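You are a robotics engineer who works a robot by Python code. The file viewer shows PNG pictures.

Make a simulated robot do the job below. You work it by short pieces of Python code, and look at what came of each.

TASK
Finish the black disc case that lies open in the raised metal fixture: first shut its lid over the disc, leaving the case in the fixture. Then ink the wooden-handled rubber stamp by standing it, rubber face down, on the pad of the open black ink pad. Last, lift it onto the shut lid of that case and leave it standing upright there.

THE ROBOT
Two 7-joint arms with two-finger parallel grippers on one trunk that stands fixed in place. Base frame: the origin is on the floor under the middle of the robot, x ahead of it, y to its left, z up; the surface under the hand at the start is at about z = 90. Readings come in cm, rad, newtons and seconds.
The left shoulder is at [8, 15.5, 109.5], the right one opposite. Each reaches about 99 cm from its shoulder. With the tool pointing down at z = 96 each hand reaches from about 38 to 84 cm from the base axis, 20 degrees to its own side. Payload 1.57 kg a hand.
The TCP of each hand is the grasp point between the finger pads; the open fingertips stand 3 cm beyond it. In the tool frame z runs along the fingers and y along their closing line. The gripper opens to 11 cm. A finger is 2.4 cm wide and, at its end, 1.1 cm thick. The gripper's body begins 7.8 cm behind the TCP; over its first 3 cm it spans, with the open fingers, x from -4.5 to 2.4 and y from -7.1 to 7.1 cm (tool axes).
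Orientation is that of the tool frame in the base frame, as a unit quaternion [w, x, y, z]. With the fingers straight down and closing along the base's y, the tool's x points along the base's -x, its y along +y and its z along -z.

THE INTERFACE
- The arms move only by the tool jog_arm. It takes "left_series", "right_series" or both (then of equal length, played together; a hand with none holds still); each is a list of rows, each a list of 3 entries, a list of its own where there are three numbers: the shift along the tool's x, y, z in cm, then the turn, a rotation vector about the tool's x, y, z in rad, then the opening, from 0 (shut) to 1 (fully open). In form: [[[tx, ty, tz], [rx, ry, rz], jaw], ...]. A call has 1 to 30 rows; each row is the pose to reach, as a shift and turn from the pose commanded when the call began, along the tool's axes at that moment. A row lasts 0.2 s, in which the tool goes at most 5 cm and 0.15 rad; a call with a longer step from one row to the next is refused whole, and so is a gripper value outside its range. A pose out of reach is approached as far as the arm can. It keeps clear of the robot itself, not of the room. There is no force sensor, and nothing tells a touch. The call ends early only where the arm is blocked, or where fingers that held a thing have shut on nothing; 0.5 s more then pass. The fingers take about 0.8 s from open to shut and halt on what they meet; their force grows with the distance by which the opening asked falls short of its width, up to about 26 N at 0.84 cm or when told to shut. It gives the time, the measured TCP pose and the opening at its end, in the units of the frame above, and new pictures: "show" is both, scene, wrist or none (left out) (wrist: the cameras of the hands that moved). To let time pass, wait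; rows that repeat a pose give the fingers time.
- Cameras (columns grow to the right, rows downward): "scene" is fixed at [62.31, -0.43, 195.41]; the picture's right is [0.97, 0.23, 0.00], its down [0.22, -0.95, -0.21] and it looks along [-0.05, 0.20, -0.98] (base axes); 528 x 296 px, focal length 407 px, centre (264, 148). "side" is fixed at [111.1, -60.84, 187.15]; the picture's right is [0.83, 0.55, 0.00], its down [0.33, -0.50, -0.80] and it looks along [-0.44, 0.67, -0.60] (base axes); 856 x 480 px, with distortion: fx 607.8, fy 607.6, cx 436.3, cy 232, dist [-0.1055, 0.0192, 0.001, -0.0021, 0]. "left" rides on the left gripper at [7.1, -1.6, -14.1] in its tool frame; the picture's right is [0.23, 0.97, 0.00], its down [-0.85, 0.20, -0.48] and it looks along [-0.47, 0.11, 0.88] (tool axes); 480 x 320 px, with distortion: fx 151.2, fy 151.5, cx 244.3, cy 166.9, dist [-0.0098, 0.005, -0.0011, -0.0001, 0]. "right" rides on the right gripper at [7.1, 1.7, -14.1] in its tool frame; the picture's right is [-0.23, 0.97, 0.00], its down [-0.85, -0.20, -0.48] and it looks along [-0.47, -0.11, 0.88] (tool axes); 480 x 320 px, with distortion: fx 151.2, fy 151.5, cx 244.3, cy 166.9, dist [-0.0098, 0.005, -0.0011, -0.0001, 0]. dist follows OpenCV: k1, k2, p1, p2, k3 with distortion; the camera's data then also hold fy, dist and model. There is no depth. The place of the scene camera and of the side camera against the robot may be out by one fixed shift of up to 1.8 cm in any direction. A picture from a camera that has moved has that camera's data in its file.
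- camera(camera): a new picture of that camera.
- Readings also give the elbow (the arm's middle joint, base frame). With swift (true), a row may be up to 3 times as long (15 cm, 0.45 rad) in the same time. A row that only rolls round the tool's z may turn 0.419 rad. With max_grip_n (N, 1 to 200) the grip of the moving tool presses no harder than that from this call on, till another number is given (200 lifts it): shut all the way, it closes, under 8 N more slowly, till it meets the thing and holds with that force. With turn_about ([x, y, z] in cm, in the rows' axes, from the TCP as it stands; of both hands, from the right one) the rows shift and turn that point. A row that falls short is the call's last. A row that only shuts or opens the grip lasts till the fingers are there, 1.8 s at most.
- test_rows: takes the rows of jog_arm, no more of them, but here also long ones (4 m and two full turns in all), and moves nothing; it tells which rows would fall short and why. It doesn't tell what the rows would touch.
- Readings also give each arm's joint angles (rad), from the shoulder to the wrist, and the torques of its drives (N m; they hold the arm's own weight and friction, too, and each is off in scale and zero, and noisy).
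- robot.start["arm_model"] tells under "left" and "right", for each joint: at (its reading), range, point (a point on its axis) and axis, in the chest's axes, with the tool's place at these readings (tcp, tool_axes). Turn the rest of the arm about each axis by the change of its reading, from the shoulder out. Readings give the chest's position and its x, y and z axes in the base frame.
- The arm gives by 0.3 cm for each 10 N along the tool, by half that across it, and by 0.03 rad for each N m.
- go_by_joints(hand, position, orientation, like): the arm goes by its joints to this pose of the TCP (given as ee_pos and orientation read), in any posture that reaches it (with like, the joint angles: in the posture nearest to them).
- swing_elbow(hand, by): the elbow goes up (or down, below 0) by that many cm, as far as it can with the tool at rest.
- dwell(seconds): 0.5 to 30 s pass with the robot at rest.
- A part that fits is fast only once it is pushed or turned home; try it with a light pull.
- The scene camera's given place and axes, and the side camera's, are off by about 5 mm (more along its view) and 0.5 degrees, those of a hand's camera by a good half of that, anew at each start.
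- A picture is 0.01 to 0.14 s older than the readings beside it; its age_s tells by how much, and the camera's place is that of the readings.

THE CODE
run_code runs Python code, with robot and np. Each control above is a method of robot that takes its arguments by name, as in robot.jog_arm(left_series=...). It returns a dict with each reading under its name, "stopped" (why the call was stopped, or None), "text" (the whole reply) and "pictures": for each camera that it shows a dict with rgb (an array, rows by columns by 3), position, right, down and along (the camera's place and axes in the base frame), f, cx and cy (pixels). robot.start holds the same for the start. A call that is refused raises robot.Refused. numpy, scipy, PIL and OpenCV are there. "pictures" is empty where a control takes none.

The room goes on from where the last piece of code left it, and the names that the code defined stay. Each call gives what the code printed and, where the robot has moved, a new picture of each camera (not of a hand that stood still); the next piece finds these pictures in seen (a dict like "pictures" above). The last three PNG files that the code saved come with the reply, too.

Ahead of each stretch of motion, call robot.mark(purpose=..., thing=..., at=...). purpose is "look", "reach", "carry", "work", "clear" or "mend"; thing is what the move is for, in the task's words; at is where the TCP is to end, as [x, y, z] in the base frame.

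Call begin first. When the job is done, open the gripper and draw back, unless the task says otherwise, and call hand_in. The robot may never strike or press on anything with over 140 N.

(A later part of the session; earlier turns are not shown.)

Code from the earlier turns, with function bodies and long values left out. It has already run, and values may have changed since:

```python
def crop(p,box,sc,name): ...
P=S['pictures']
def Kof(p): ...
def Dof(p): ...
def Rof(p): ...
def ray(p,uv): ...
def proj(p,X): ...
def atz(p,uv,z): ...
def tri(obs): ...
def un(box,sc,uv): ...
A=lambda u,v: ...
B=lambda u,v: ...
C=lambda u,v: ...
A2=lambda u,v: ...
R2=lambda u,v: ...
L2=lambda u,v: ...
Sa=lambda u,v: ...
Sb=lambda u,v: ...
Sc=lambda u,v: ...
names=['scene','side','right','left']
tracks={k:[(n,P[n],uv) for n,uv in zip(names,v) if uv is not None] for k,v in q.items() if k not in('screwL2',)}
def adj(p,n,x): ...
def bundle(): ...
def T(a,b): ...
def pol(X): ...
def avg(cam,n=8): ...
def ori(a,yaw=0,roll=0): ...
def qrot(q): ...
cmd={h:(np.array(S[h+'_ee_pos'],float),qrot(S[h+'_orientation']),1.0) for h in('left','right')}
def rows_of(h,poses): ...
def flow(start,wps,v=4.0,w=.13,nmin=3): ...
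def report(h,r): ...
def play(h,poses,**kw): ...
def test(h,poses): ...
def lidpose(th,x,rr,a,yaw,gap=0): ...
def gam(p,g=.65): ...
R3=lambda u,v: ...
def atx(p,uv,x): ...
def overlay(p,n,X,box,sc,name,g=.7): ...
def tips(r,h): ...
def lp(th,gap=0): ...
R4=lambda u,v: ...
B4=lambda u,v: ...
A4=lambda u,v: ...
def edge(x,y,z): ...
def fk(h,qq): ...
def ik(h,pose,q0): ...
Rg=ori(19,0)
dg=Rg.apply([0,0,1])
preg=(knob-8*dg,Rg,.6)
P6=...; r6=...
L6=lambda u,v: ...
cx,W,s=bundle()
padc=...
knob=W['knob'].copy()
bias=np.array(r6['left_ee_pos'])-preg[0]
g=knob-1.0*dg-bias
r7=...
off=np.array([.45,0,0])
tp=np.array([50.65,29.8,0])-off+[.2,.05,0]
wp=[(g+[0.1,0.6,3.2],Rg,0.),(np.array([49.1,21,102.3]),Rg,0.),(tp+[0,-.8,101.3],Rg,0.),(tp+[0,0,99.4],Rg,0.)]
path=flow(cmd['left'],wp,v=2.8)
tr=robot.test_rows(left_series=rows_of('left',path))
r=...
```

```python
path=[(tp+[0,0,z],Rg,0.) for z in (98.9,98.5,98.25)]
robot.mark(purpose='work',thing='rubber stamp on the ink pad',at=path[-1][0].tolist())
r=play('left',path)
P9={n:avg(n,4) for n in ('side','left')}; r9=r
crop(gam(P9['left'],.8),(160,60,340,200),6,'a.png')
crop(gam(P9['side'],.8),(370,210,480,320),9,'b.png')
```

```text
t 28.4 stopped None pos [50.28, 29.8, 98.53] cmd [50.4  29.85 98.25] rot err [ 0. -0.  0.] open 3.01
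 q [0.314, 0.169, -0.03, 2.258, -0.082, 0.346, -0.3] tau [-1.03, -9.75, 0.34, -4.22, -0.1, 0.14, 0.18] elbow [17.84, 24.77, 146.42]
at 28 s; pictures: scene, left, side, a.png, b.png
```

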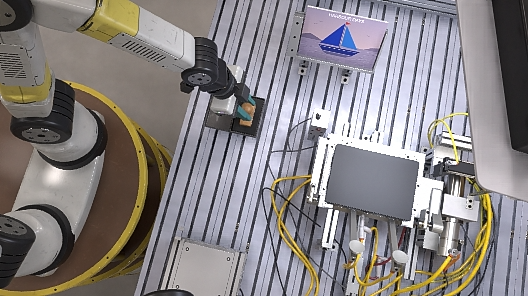

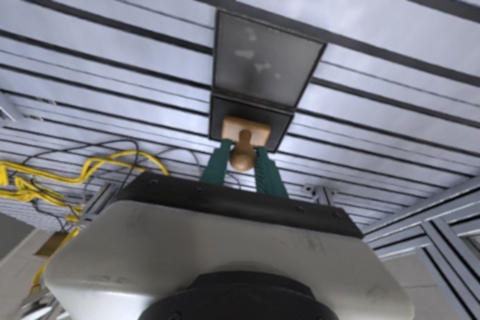

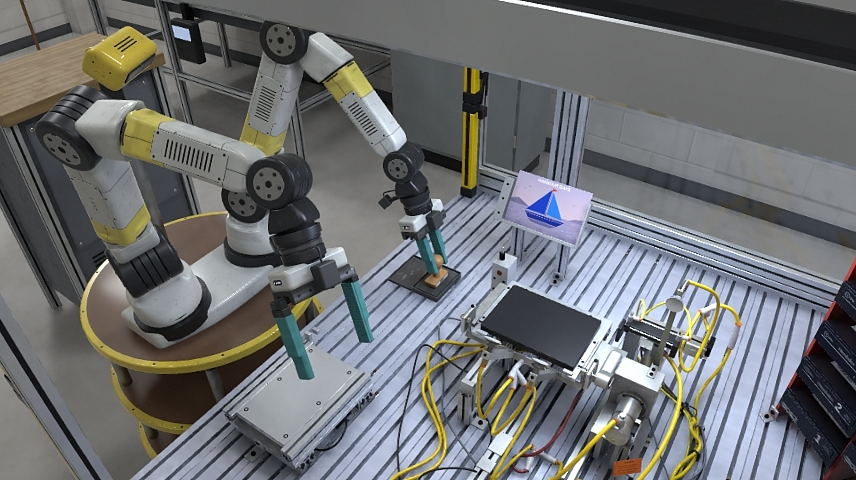

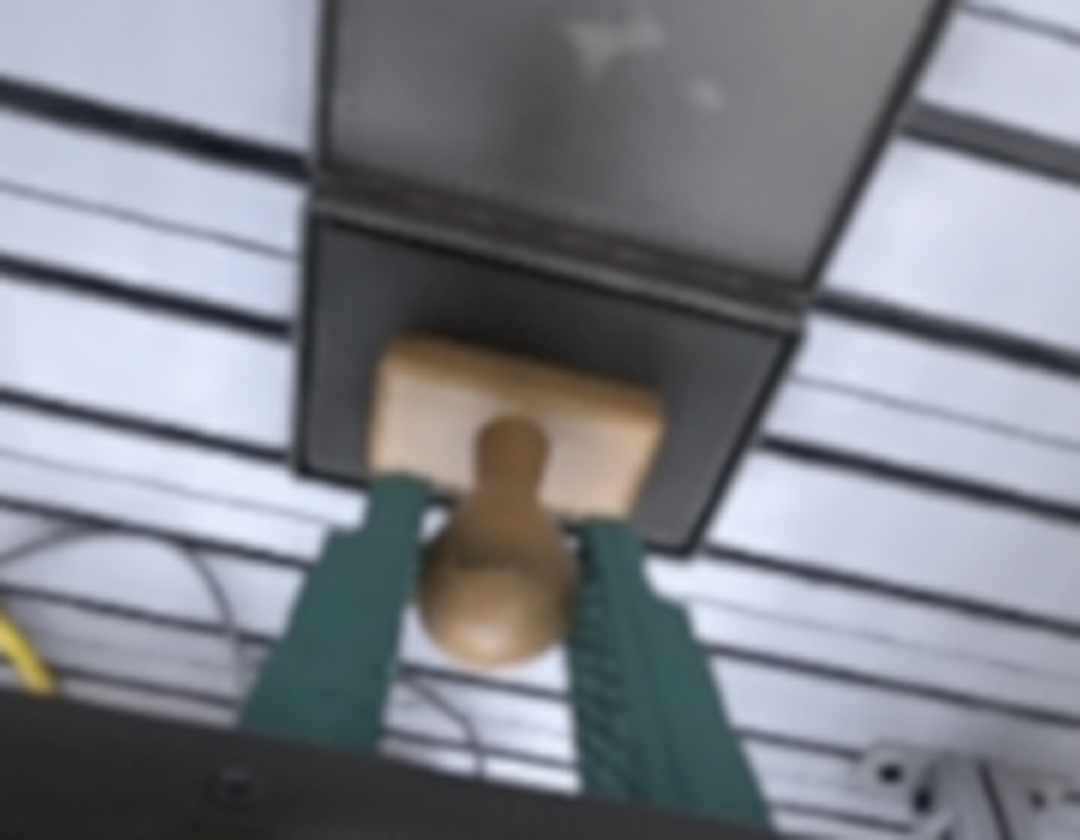

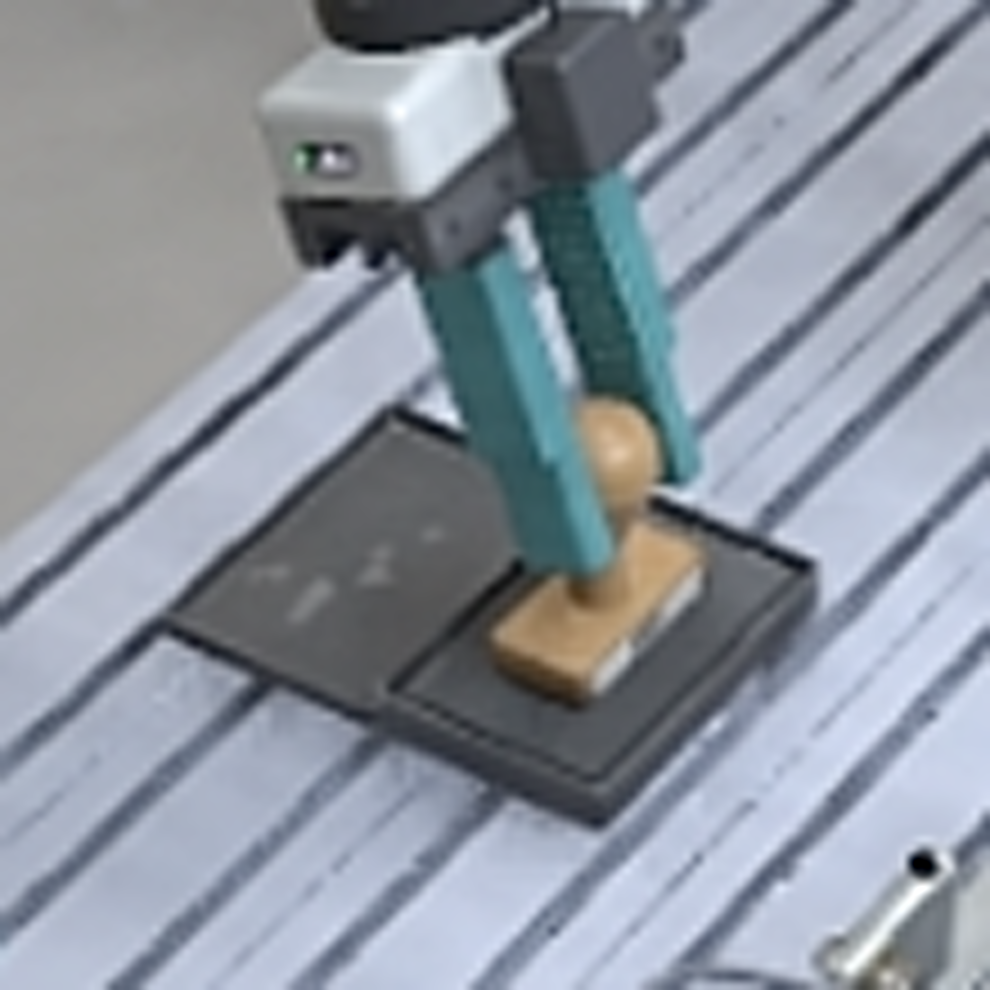

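```python
robot.mark(purpose='work',thing='rubber stamp standing on the ink pad',at=(tp+[0,0,98.45]).tolist())
robot.dwell(seconds=0.5)
r=play('left',[(tp+[0,0,98.45],Rg,.45)])
r=robot.dwell(seconds=1.5); report('left',r)
P10={n:avg(n,4) for n in ('side','left')}
crop(gam(P10['left'],.8),(160,60,340,200),6,'a.png')
crop(gam(P10['side'],.8),(370,210,480,320),9,'b.png')
```

```text
t 29.8 stopped None pos [50.19, 29.82, 98.49] cmd [50.4  29.85 98.45] rot err [ 0. -0.  0.] open 4.91
 q [0.314, 0.169, -0.03, 2.262, -0.082, 0.342, -0.298] tau [-1.62, -12.71, 0.96, -6.73, -0.08, -0.32, 0.2] elbow [17.88, 24.62, 146.4]
t 31.3 stopped None pos [50.19, 29.82, 98.49] cmd [50.4  29.85 98.45] rot err [ 0. -0.  0.] open 4.91
 q [0.314, 0.169, -0.03, 2.262, -0.082, 0.342, -0.298] tau [-1.34, -11.87, 1.34, -6.51, -0.01, -0.38, 0.15] elbow [17.88, 24.62, 146.4]
at 31 s; pictures: scene, left, side, a.png, b.png
```

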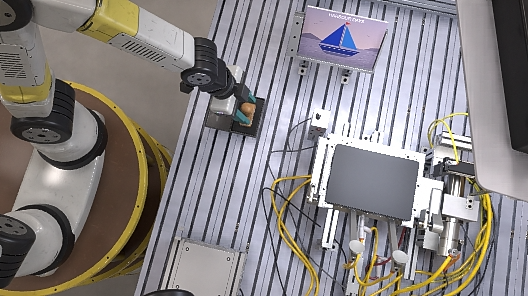

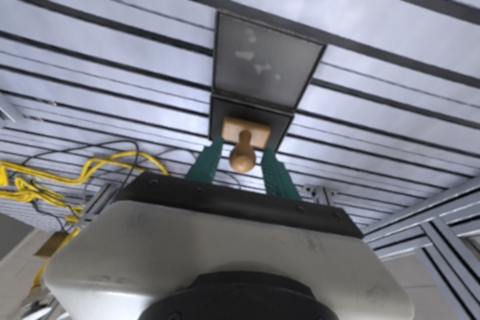

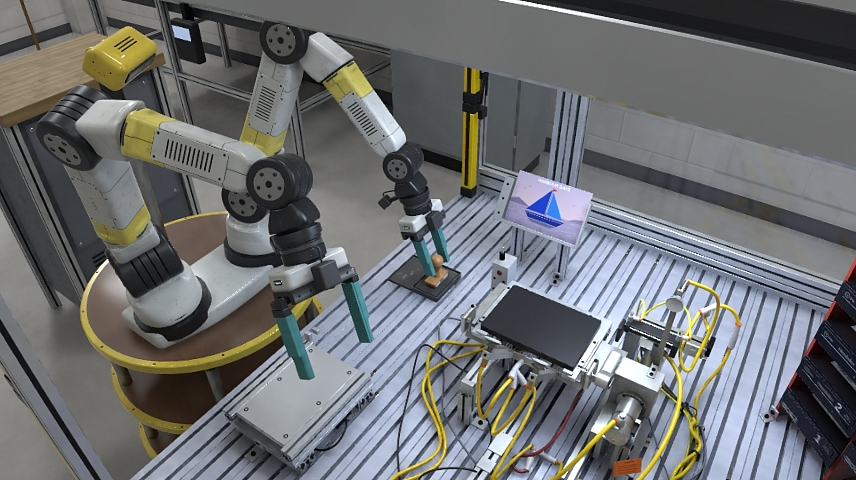

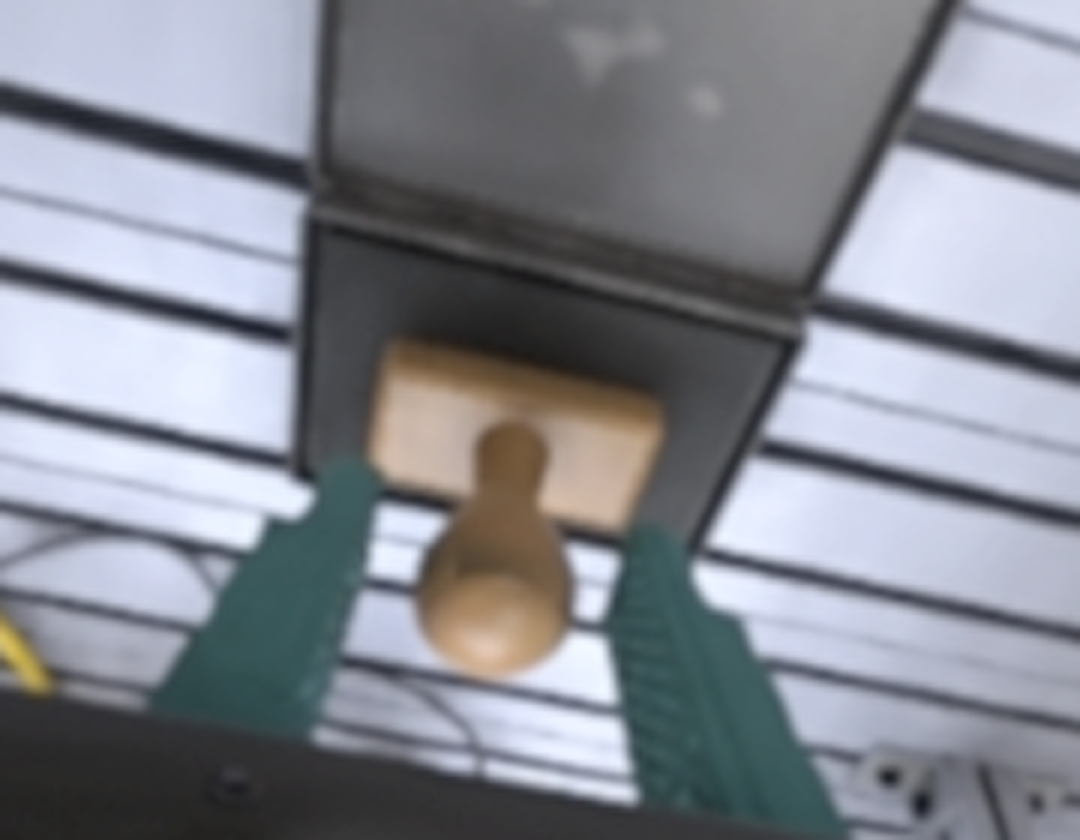

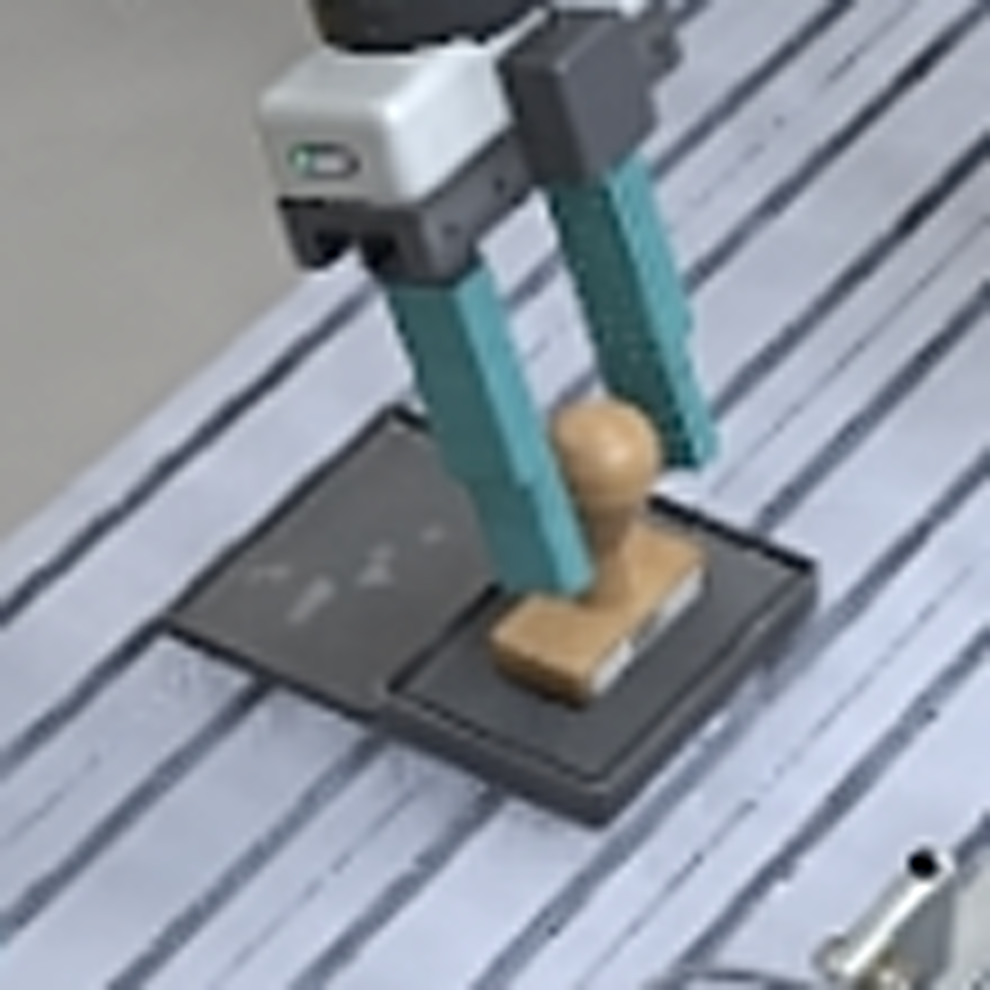

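```python
wp=[(np.array(p_,float),Rg,0.) for p_ in [(50.7,29.3,103),(56,21.5,114),(67,17.4,118),(77.5,17,117.5),(82.2,17,115.6),(82.7,17,114.0)]]
path=flow((cmd['left'][0],Rg,0.),wp,v=3.4); print(len(path))
tr=robot.test_rows(left_series=rows_of('left',path)); print(tr['text'])
if 'every row' in tr['text']:
    robot.mark(purpose='reach',thing='wooden-handled rubber stamp',at=cmd['left'][0].tolist())
    r=play('left',[(cmd['left'][0],Rg,0.)],max_grip_n=20)
    if 2.6<r['left_opening']<3.3:
        robot.mark(purpose='carry',thing='rubber stamp onto the shut lid of the disc case',at=wp[-1][0].tolist())
        r=play('left',path)
    P11={n:avg(n,4) for n in ('side','left')}
    crop(gam(P11['left'],.8),(160,60,340,200),6,'a.png')
    crop(gam(P11['side'],.7),(465,245,625,385),7,'b.png')
```

```text
16
every row is in reach
t 32.7 stopped None pos [50.21, 29.82, 98.48] cmd [50.4  29.85 98.45] rot err [-0.09  0.24  0.13] open 3.0
 q [0.312, 0.171, -0.031, 2.258, -0.084, 0.349, -0.297] tau [-1.98, -11.97, 1.41, -6.96, -0.09, -0.4, 0.22] elbow [17.95, 24.65, 146.55]
t 37.1 stopped None pos [82.41, 16.71, 113.88] cmd [ 82.7  17.  114. ] rot err [-0.09  0.24  0.13] open 3.0
 q [-0.009, 0.826, 0.101, 0.749, -0.262, 1.251, 0.08] tau [-2.96, -26.39, 1.53, -8.97, -0.06, -0.53, 0.1] elbow [39.18, 18.42, 133.08]
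at 37 s; pictures: scene, left, side, a.png, b.png
```

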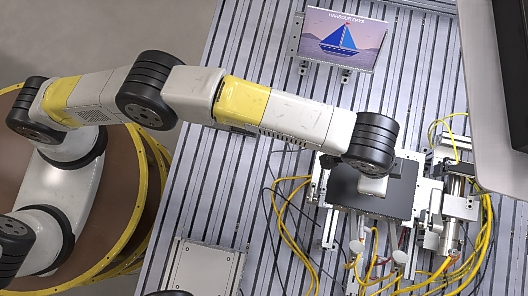

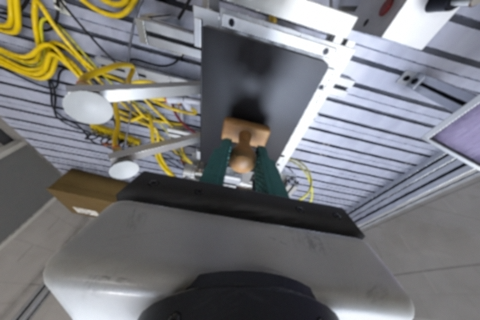

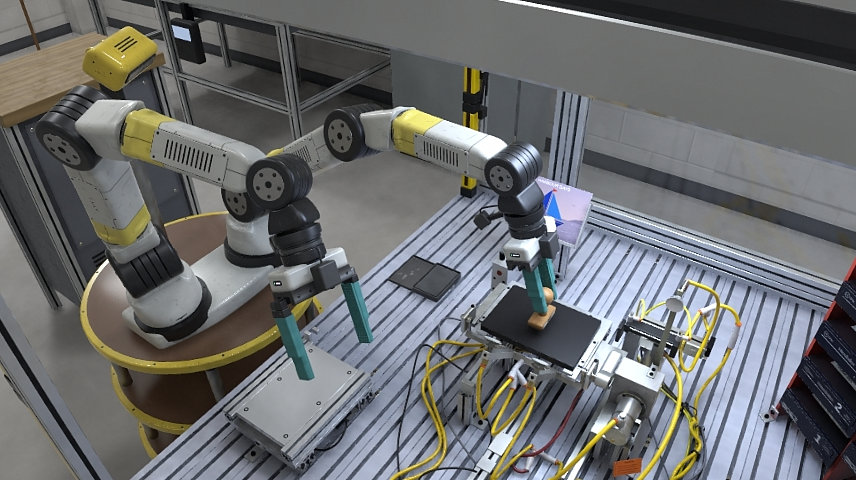

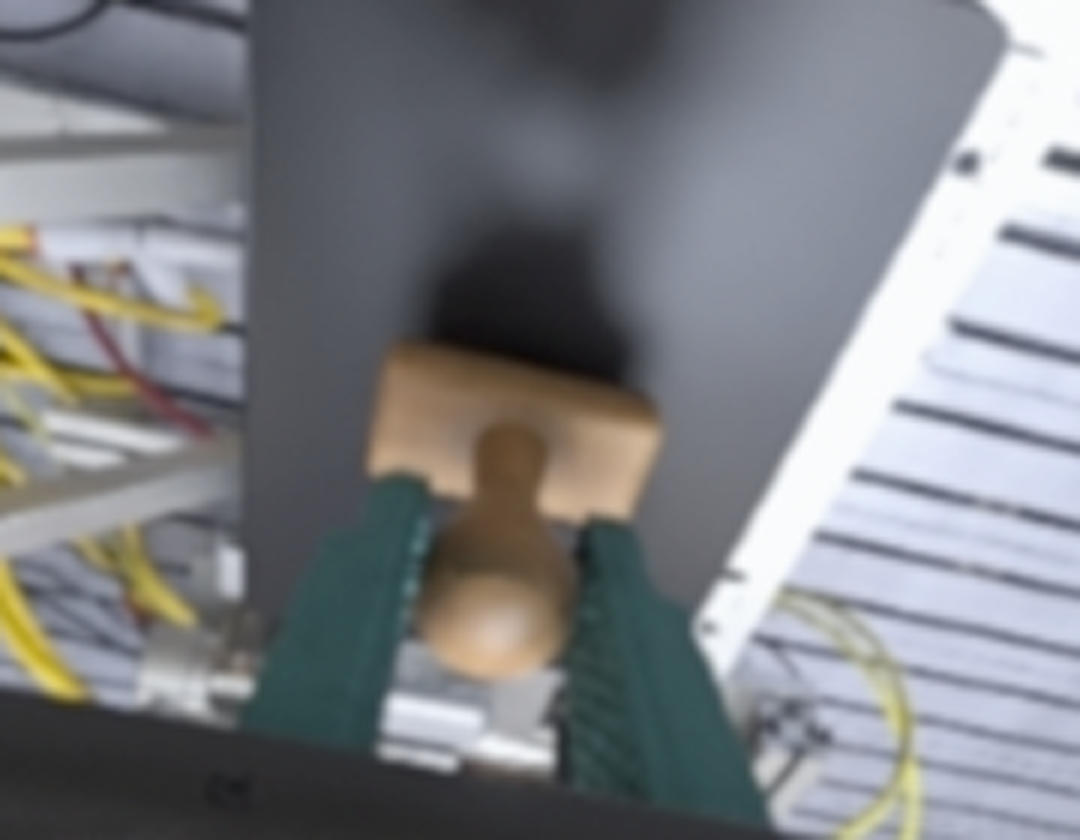

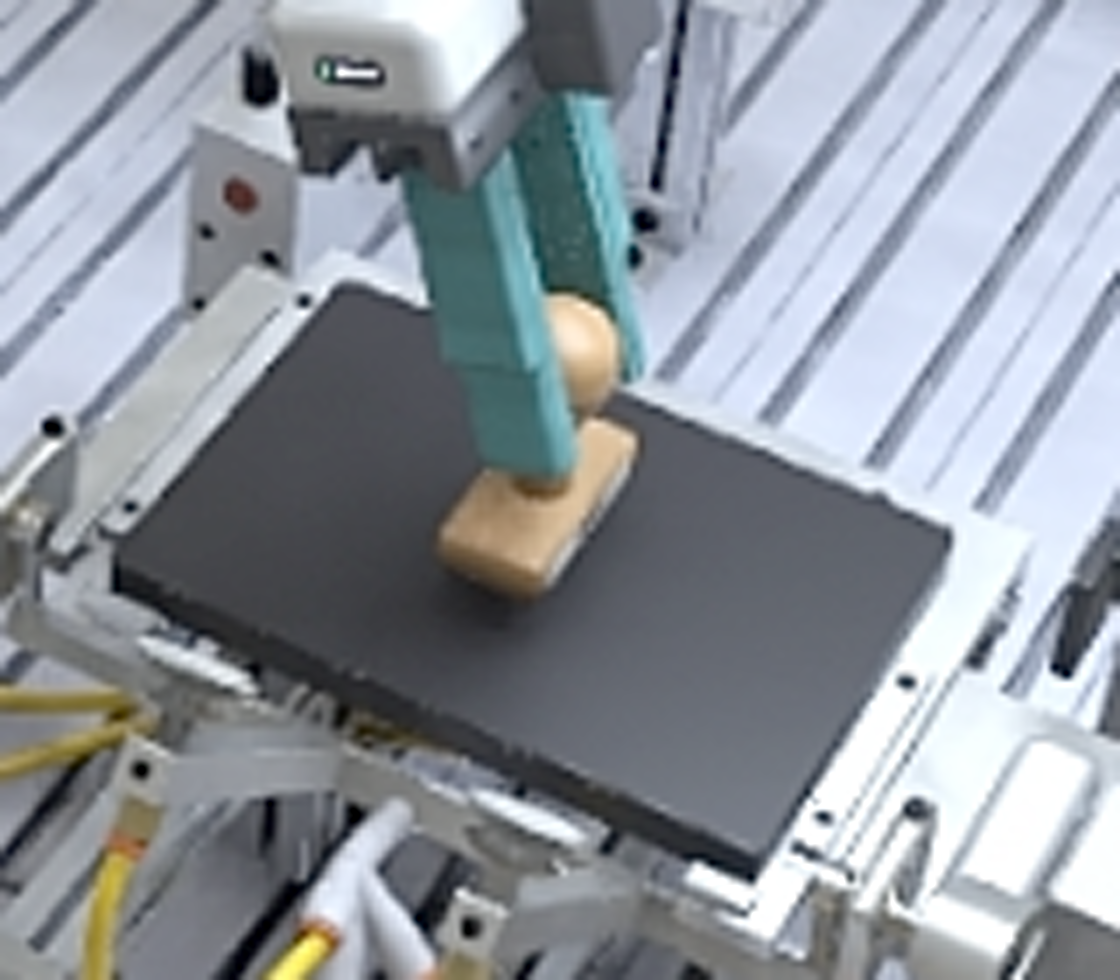

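```python
path=[(np.array([82.7,17,z]),Rg,0.) for z in (113.55,113.15,112.9)]
robot.mark(purpose='carry',thing='rubber stamp onto the shut lid of the disc case',at=path[-1][0].tolist())
r=play('left',path)
P12={n:avg(n,4) for n in ('side','left')}
crop(gam(P12['left'],.8),(160,60,340,200),6,'a.png')
crop(gam(P12['side'],.7),(465,245,625,385),7,'b.png')
```

```text
t 38.0 stopped None pos [82.43, 16.91, 113.04] cmd [ 82.7  17.  112.9] rot err [-0.11  0.11  0.02] open 3.0
 q [-0.005, 0.815, 0.099, 0.796, -0.262, 1.213, 0.086] tau [-4.07, -24.08, 1.93, -8.05, -0.02, -0.2, 0.24] elbow [39.2, 19.0, 133.46]
at 38 s; pictures: scene, left, side, a.png, b.png
```

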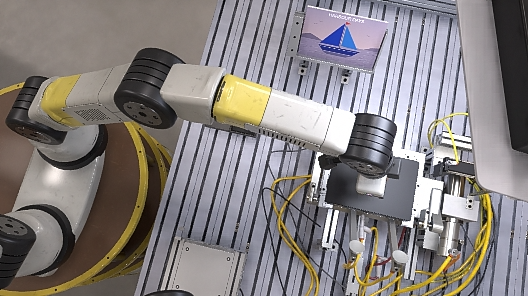

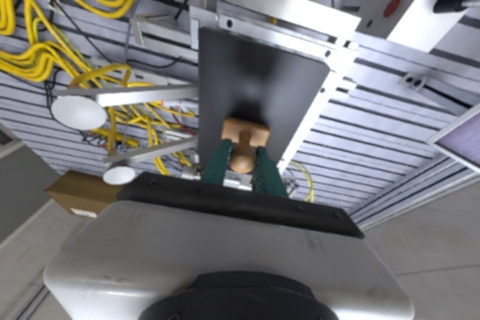

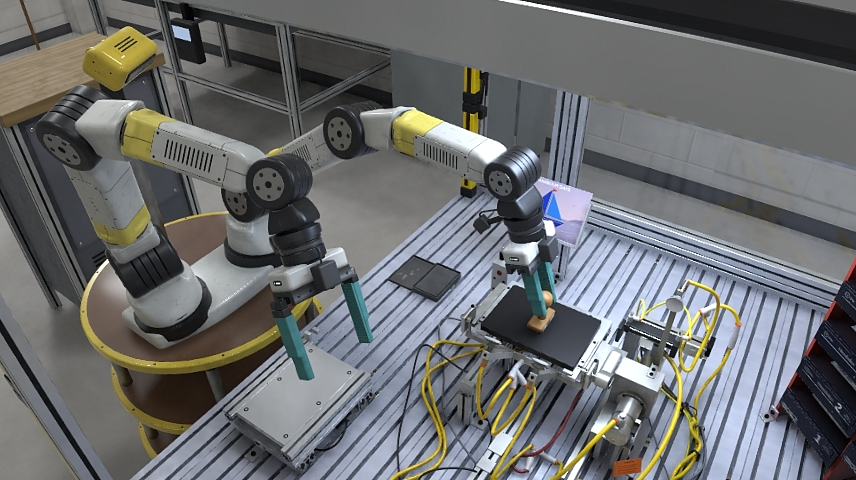

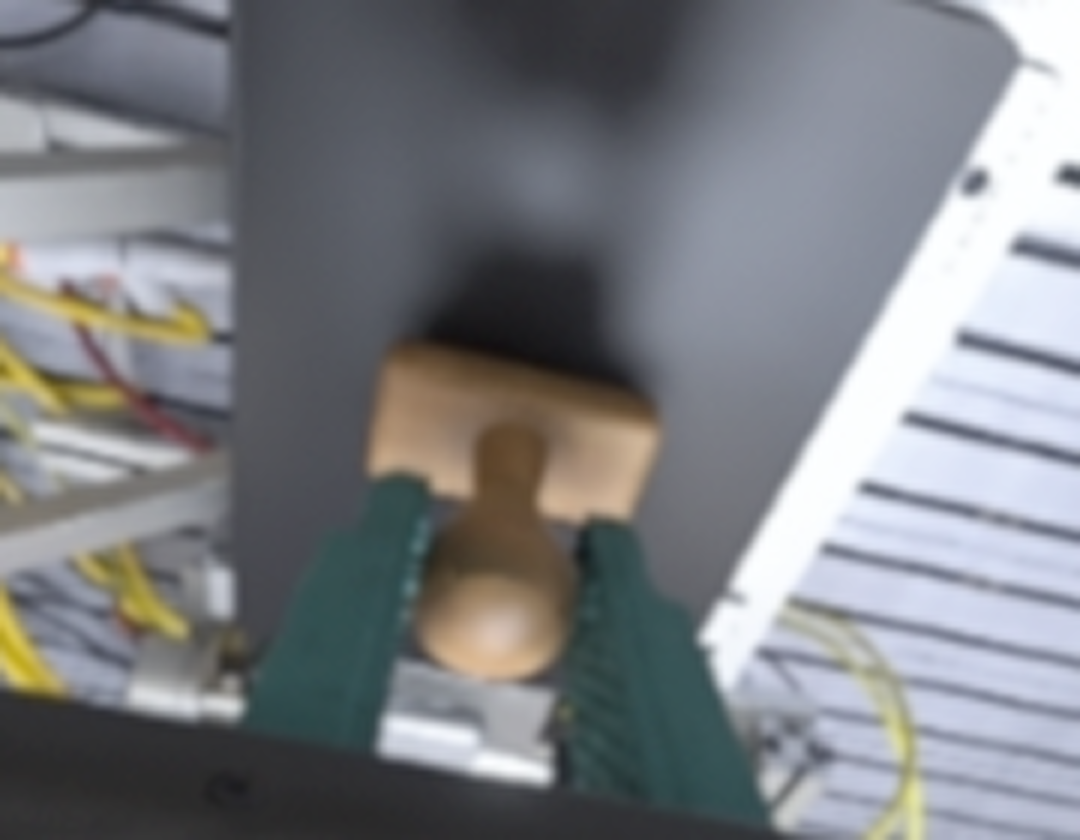

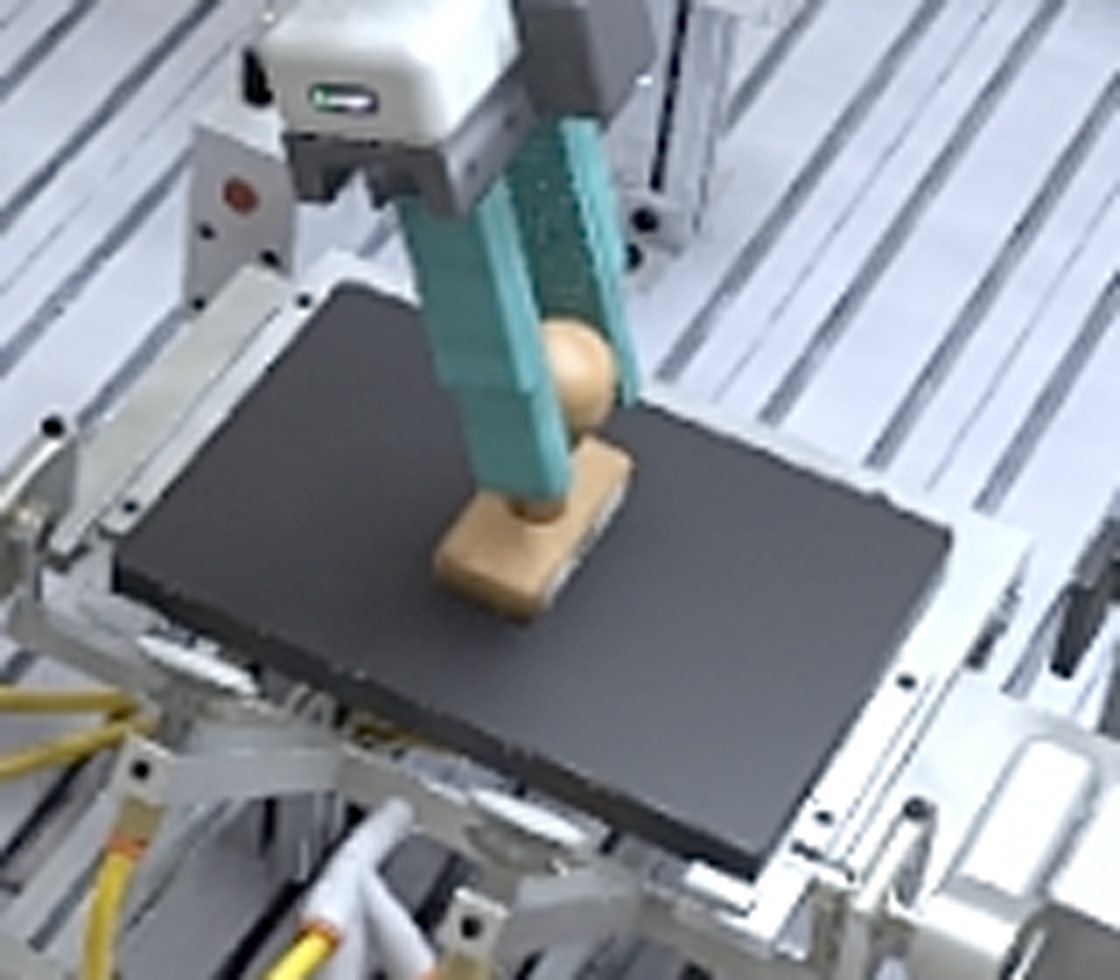

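```python
p0=cmd['left'][0].copy()
wp=[(np.array([79,17,118.5]),Rg,.75),(np.array([62,19,126.]),Rg,1.)]
path=flow((p0,Rg,.65),wp,v=3.5)
tr=robot.test_rows(left_series=rows_of('left',path)); print(tr['text'])
if 'every row' in tr['text']:
    robot.mark(purpose='clear',thing='rubber stamp',at=wp[-1][0].tolist())
    r=play('left',[(p0,Rg,.65)]+path)
    P13={n:avg(n,4) for n in ('side','left','scene','right')}
    crop(gam(P13['scene'],.8),(190,75,450,245),5,'a.png')
    crop(gam(P13['side'],.55),(465,265,625,385),8,'b.png')
    crop(gam(P13['right'],.6),(360,50,480,200),6,'c.png')
```

```text
every row is in reach
t 41.1 stopped None pos [61.58, 18.97, 126.07] cmd [ 62.  19. 126.] rot err [ 0. -0.  0.] open 10.83
 q [0.017, 0.173, 0.099, 1.456, -0.209, 1.194, 0.096] tau [-2.27, -13.22, 1.7, -9.32, -0.1, -0.35, 0.12] elbow [18.43, 21.45, 147.0]
at 41 s; pictures: scene, left, side, a.png, b.png, c.png
```

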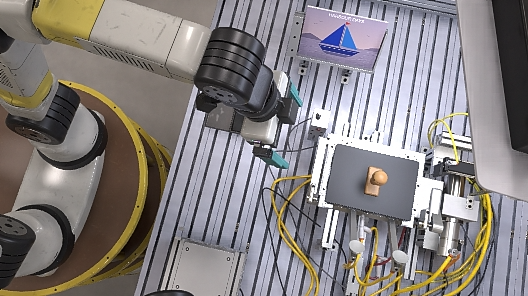

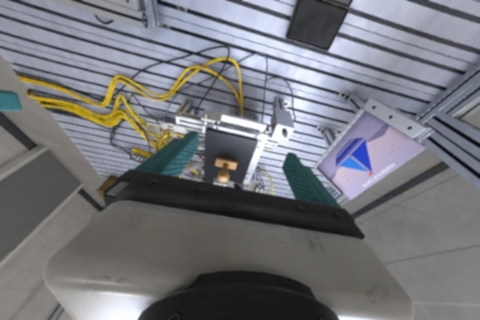

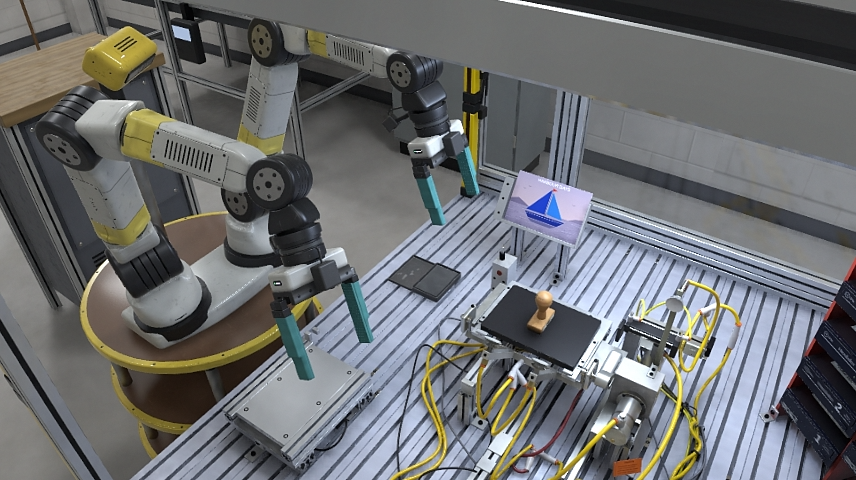

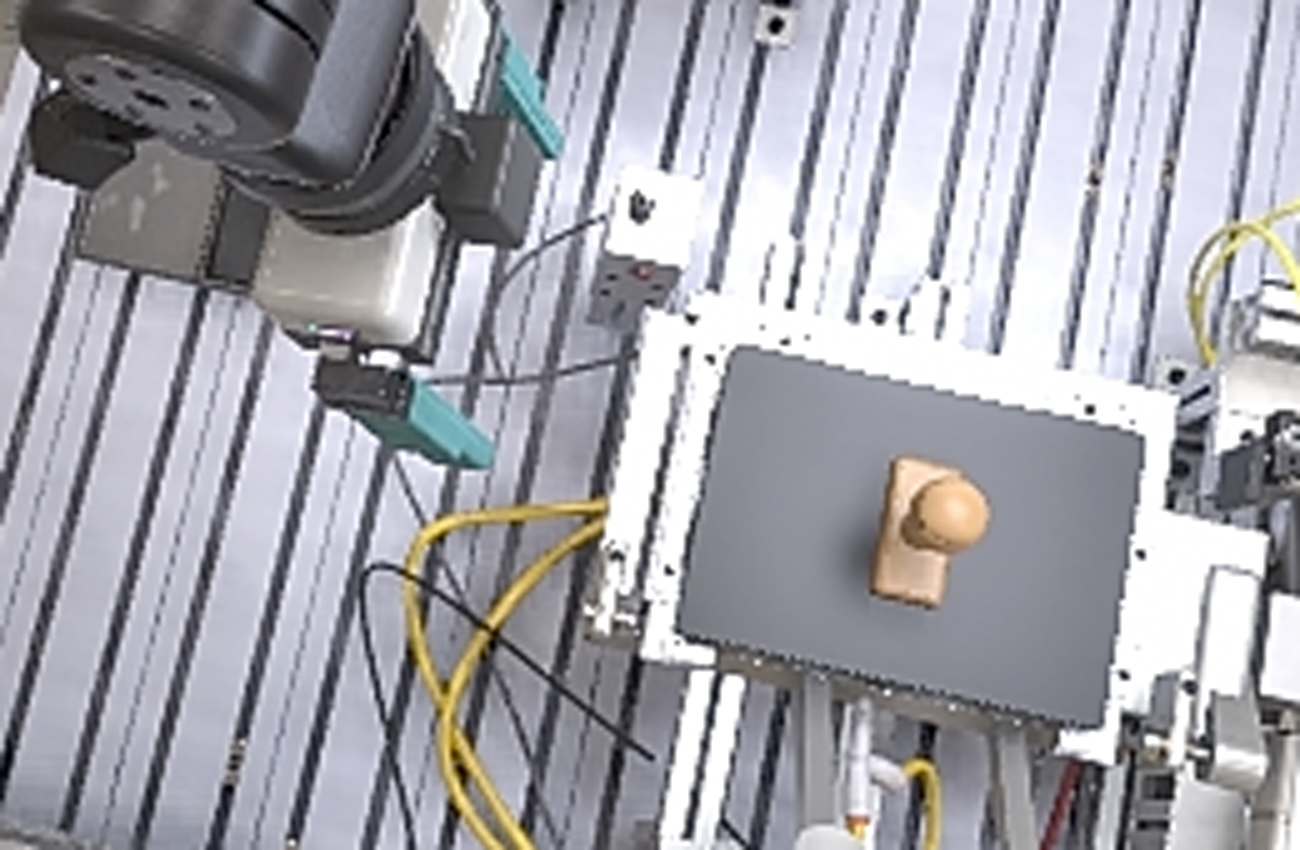

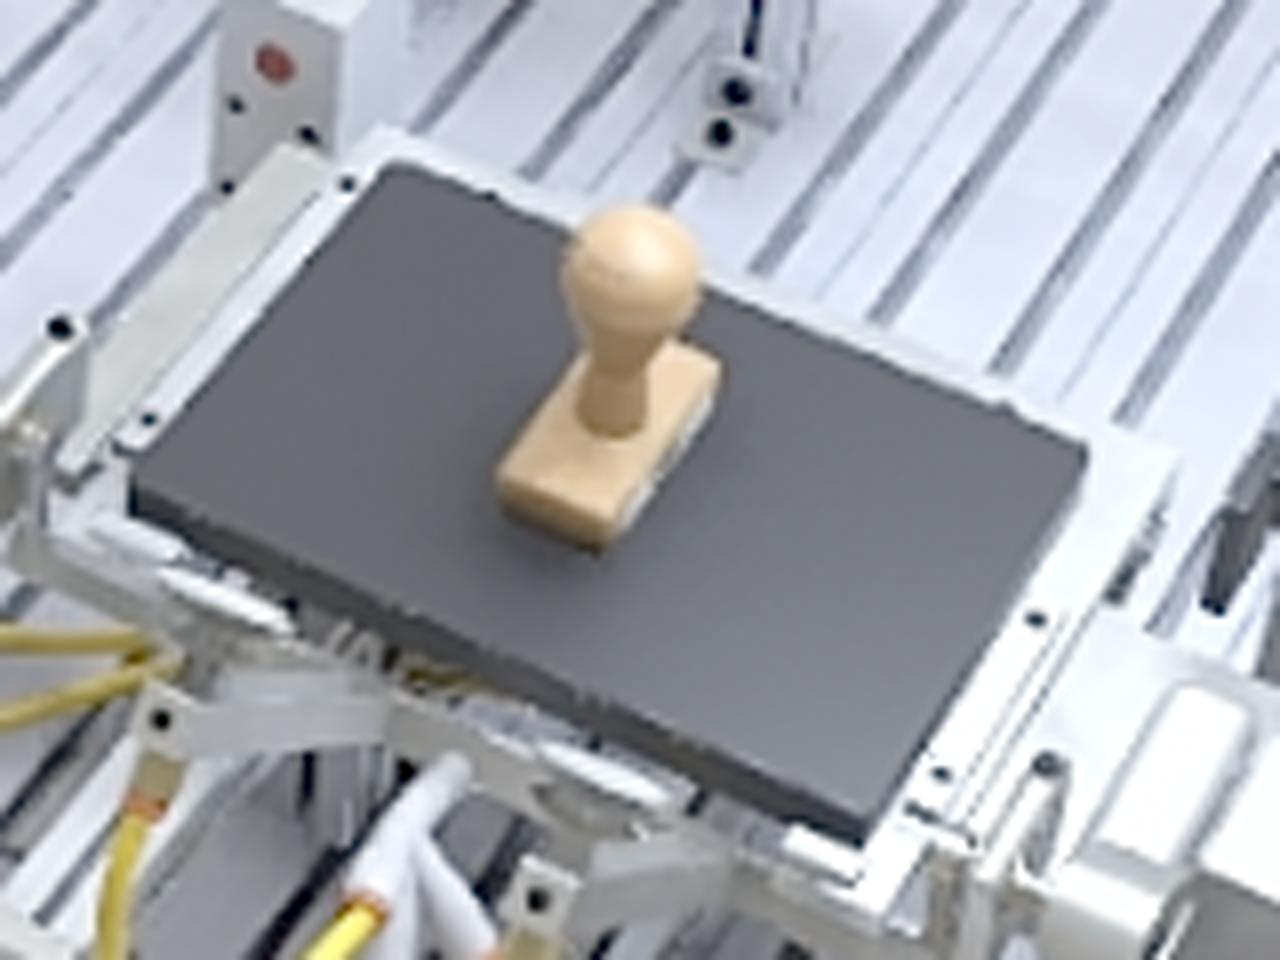

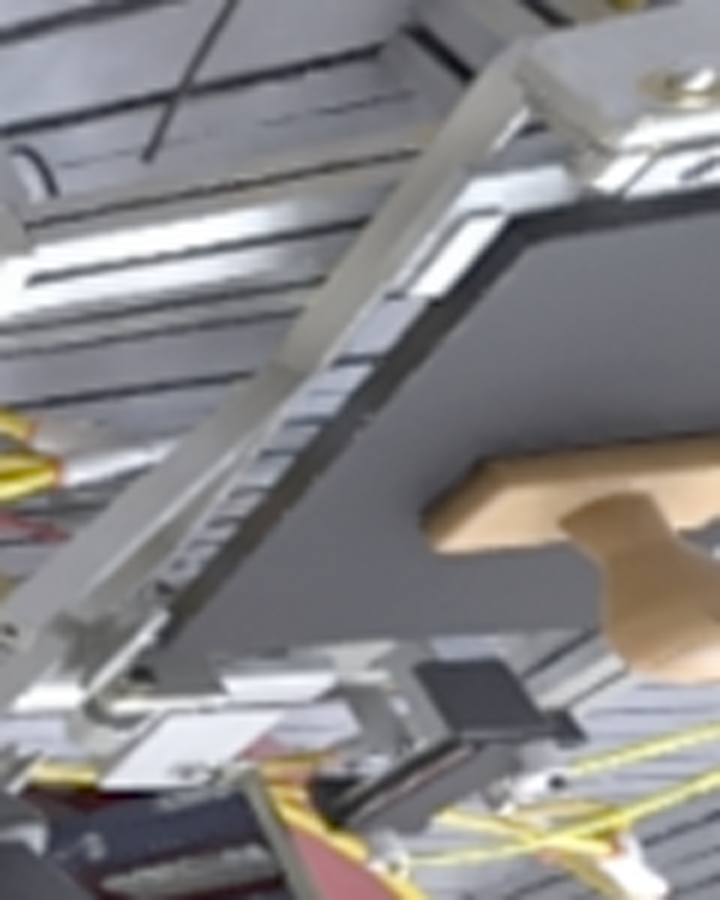

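Request:
hand_in()

```text
Handed in.
```

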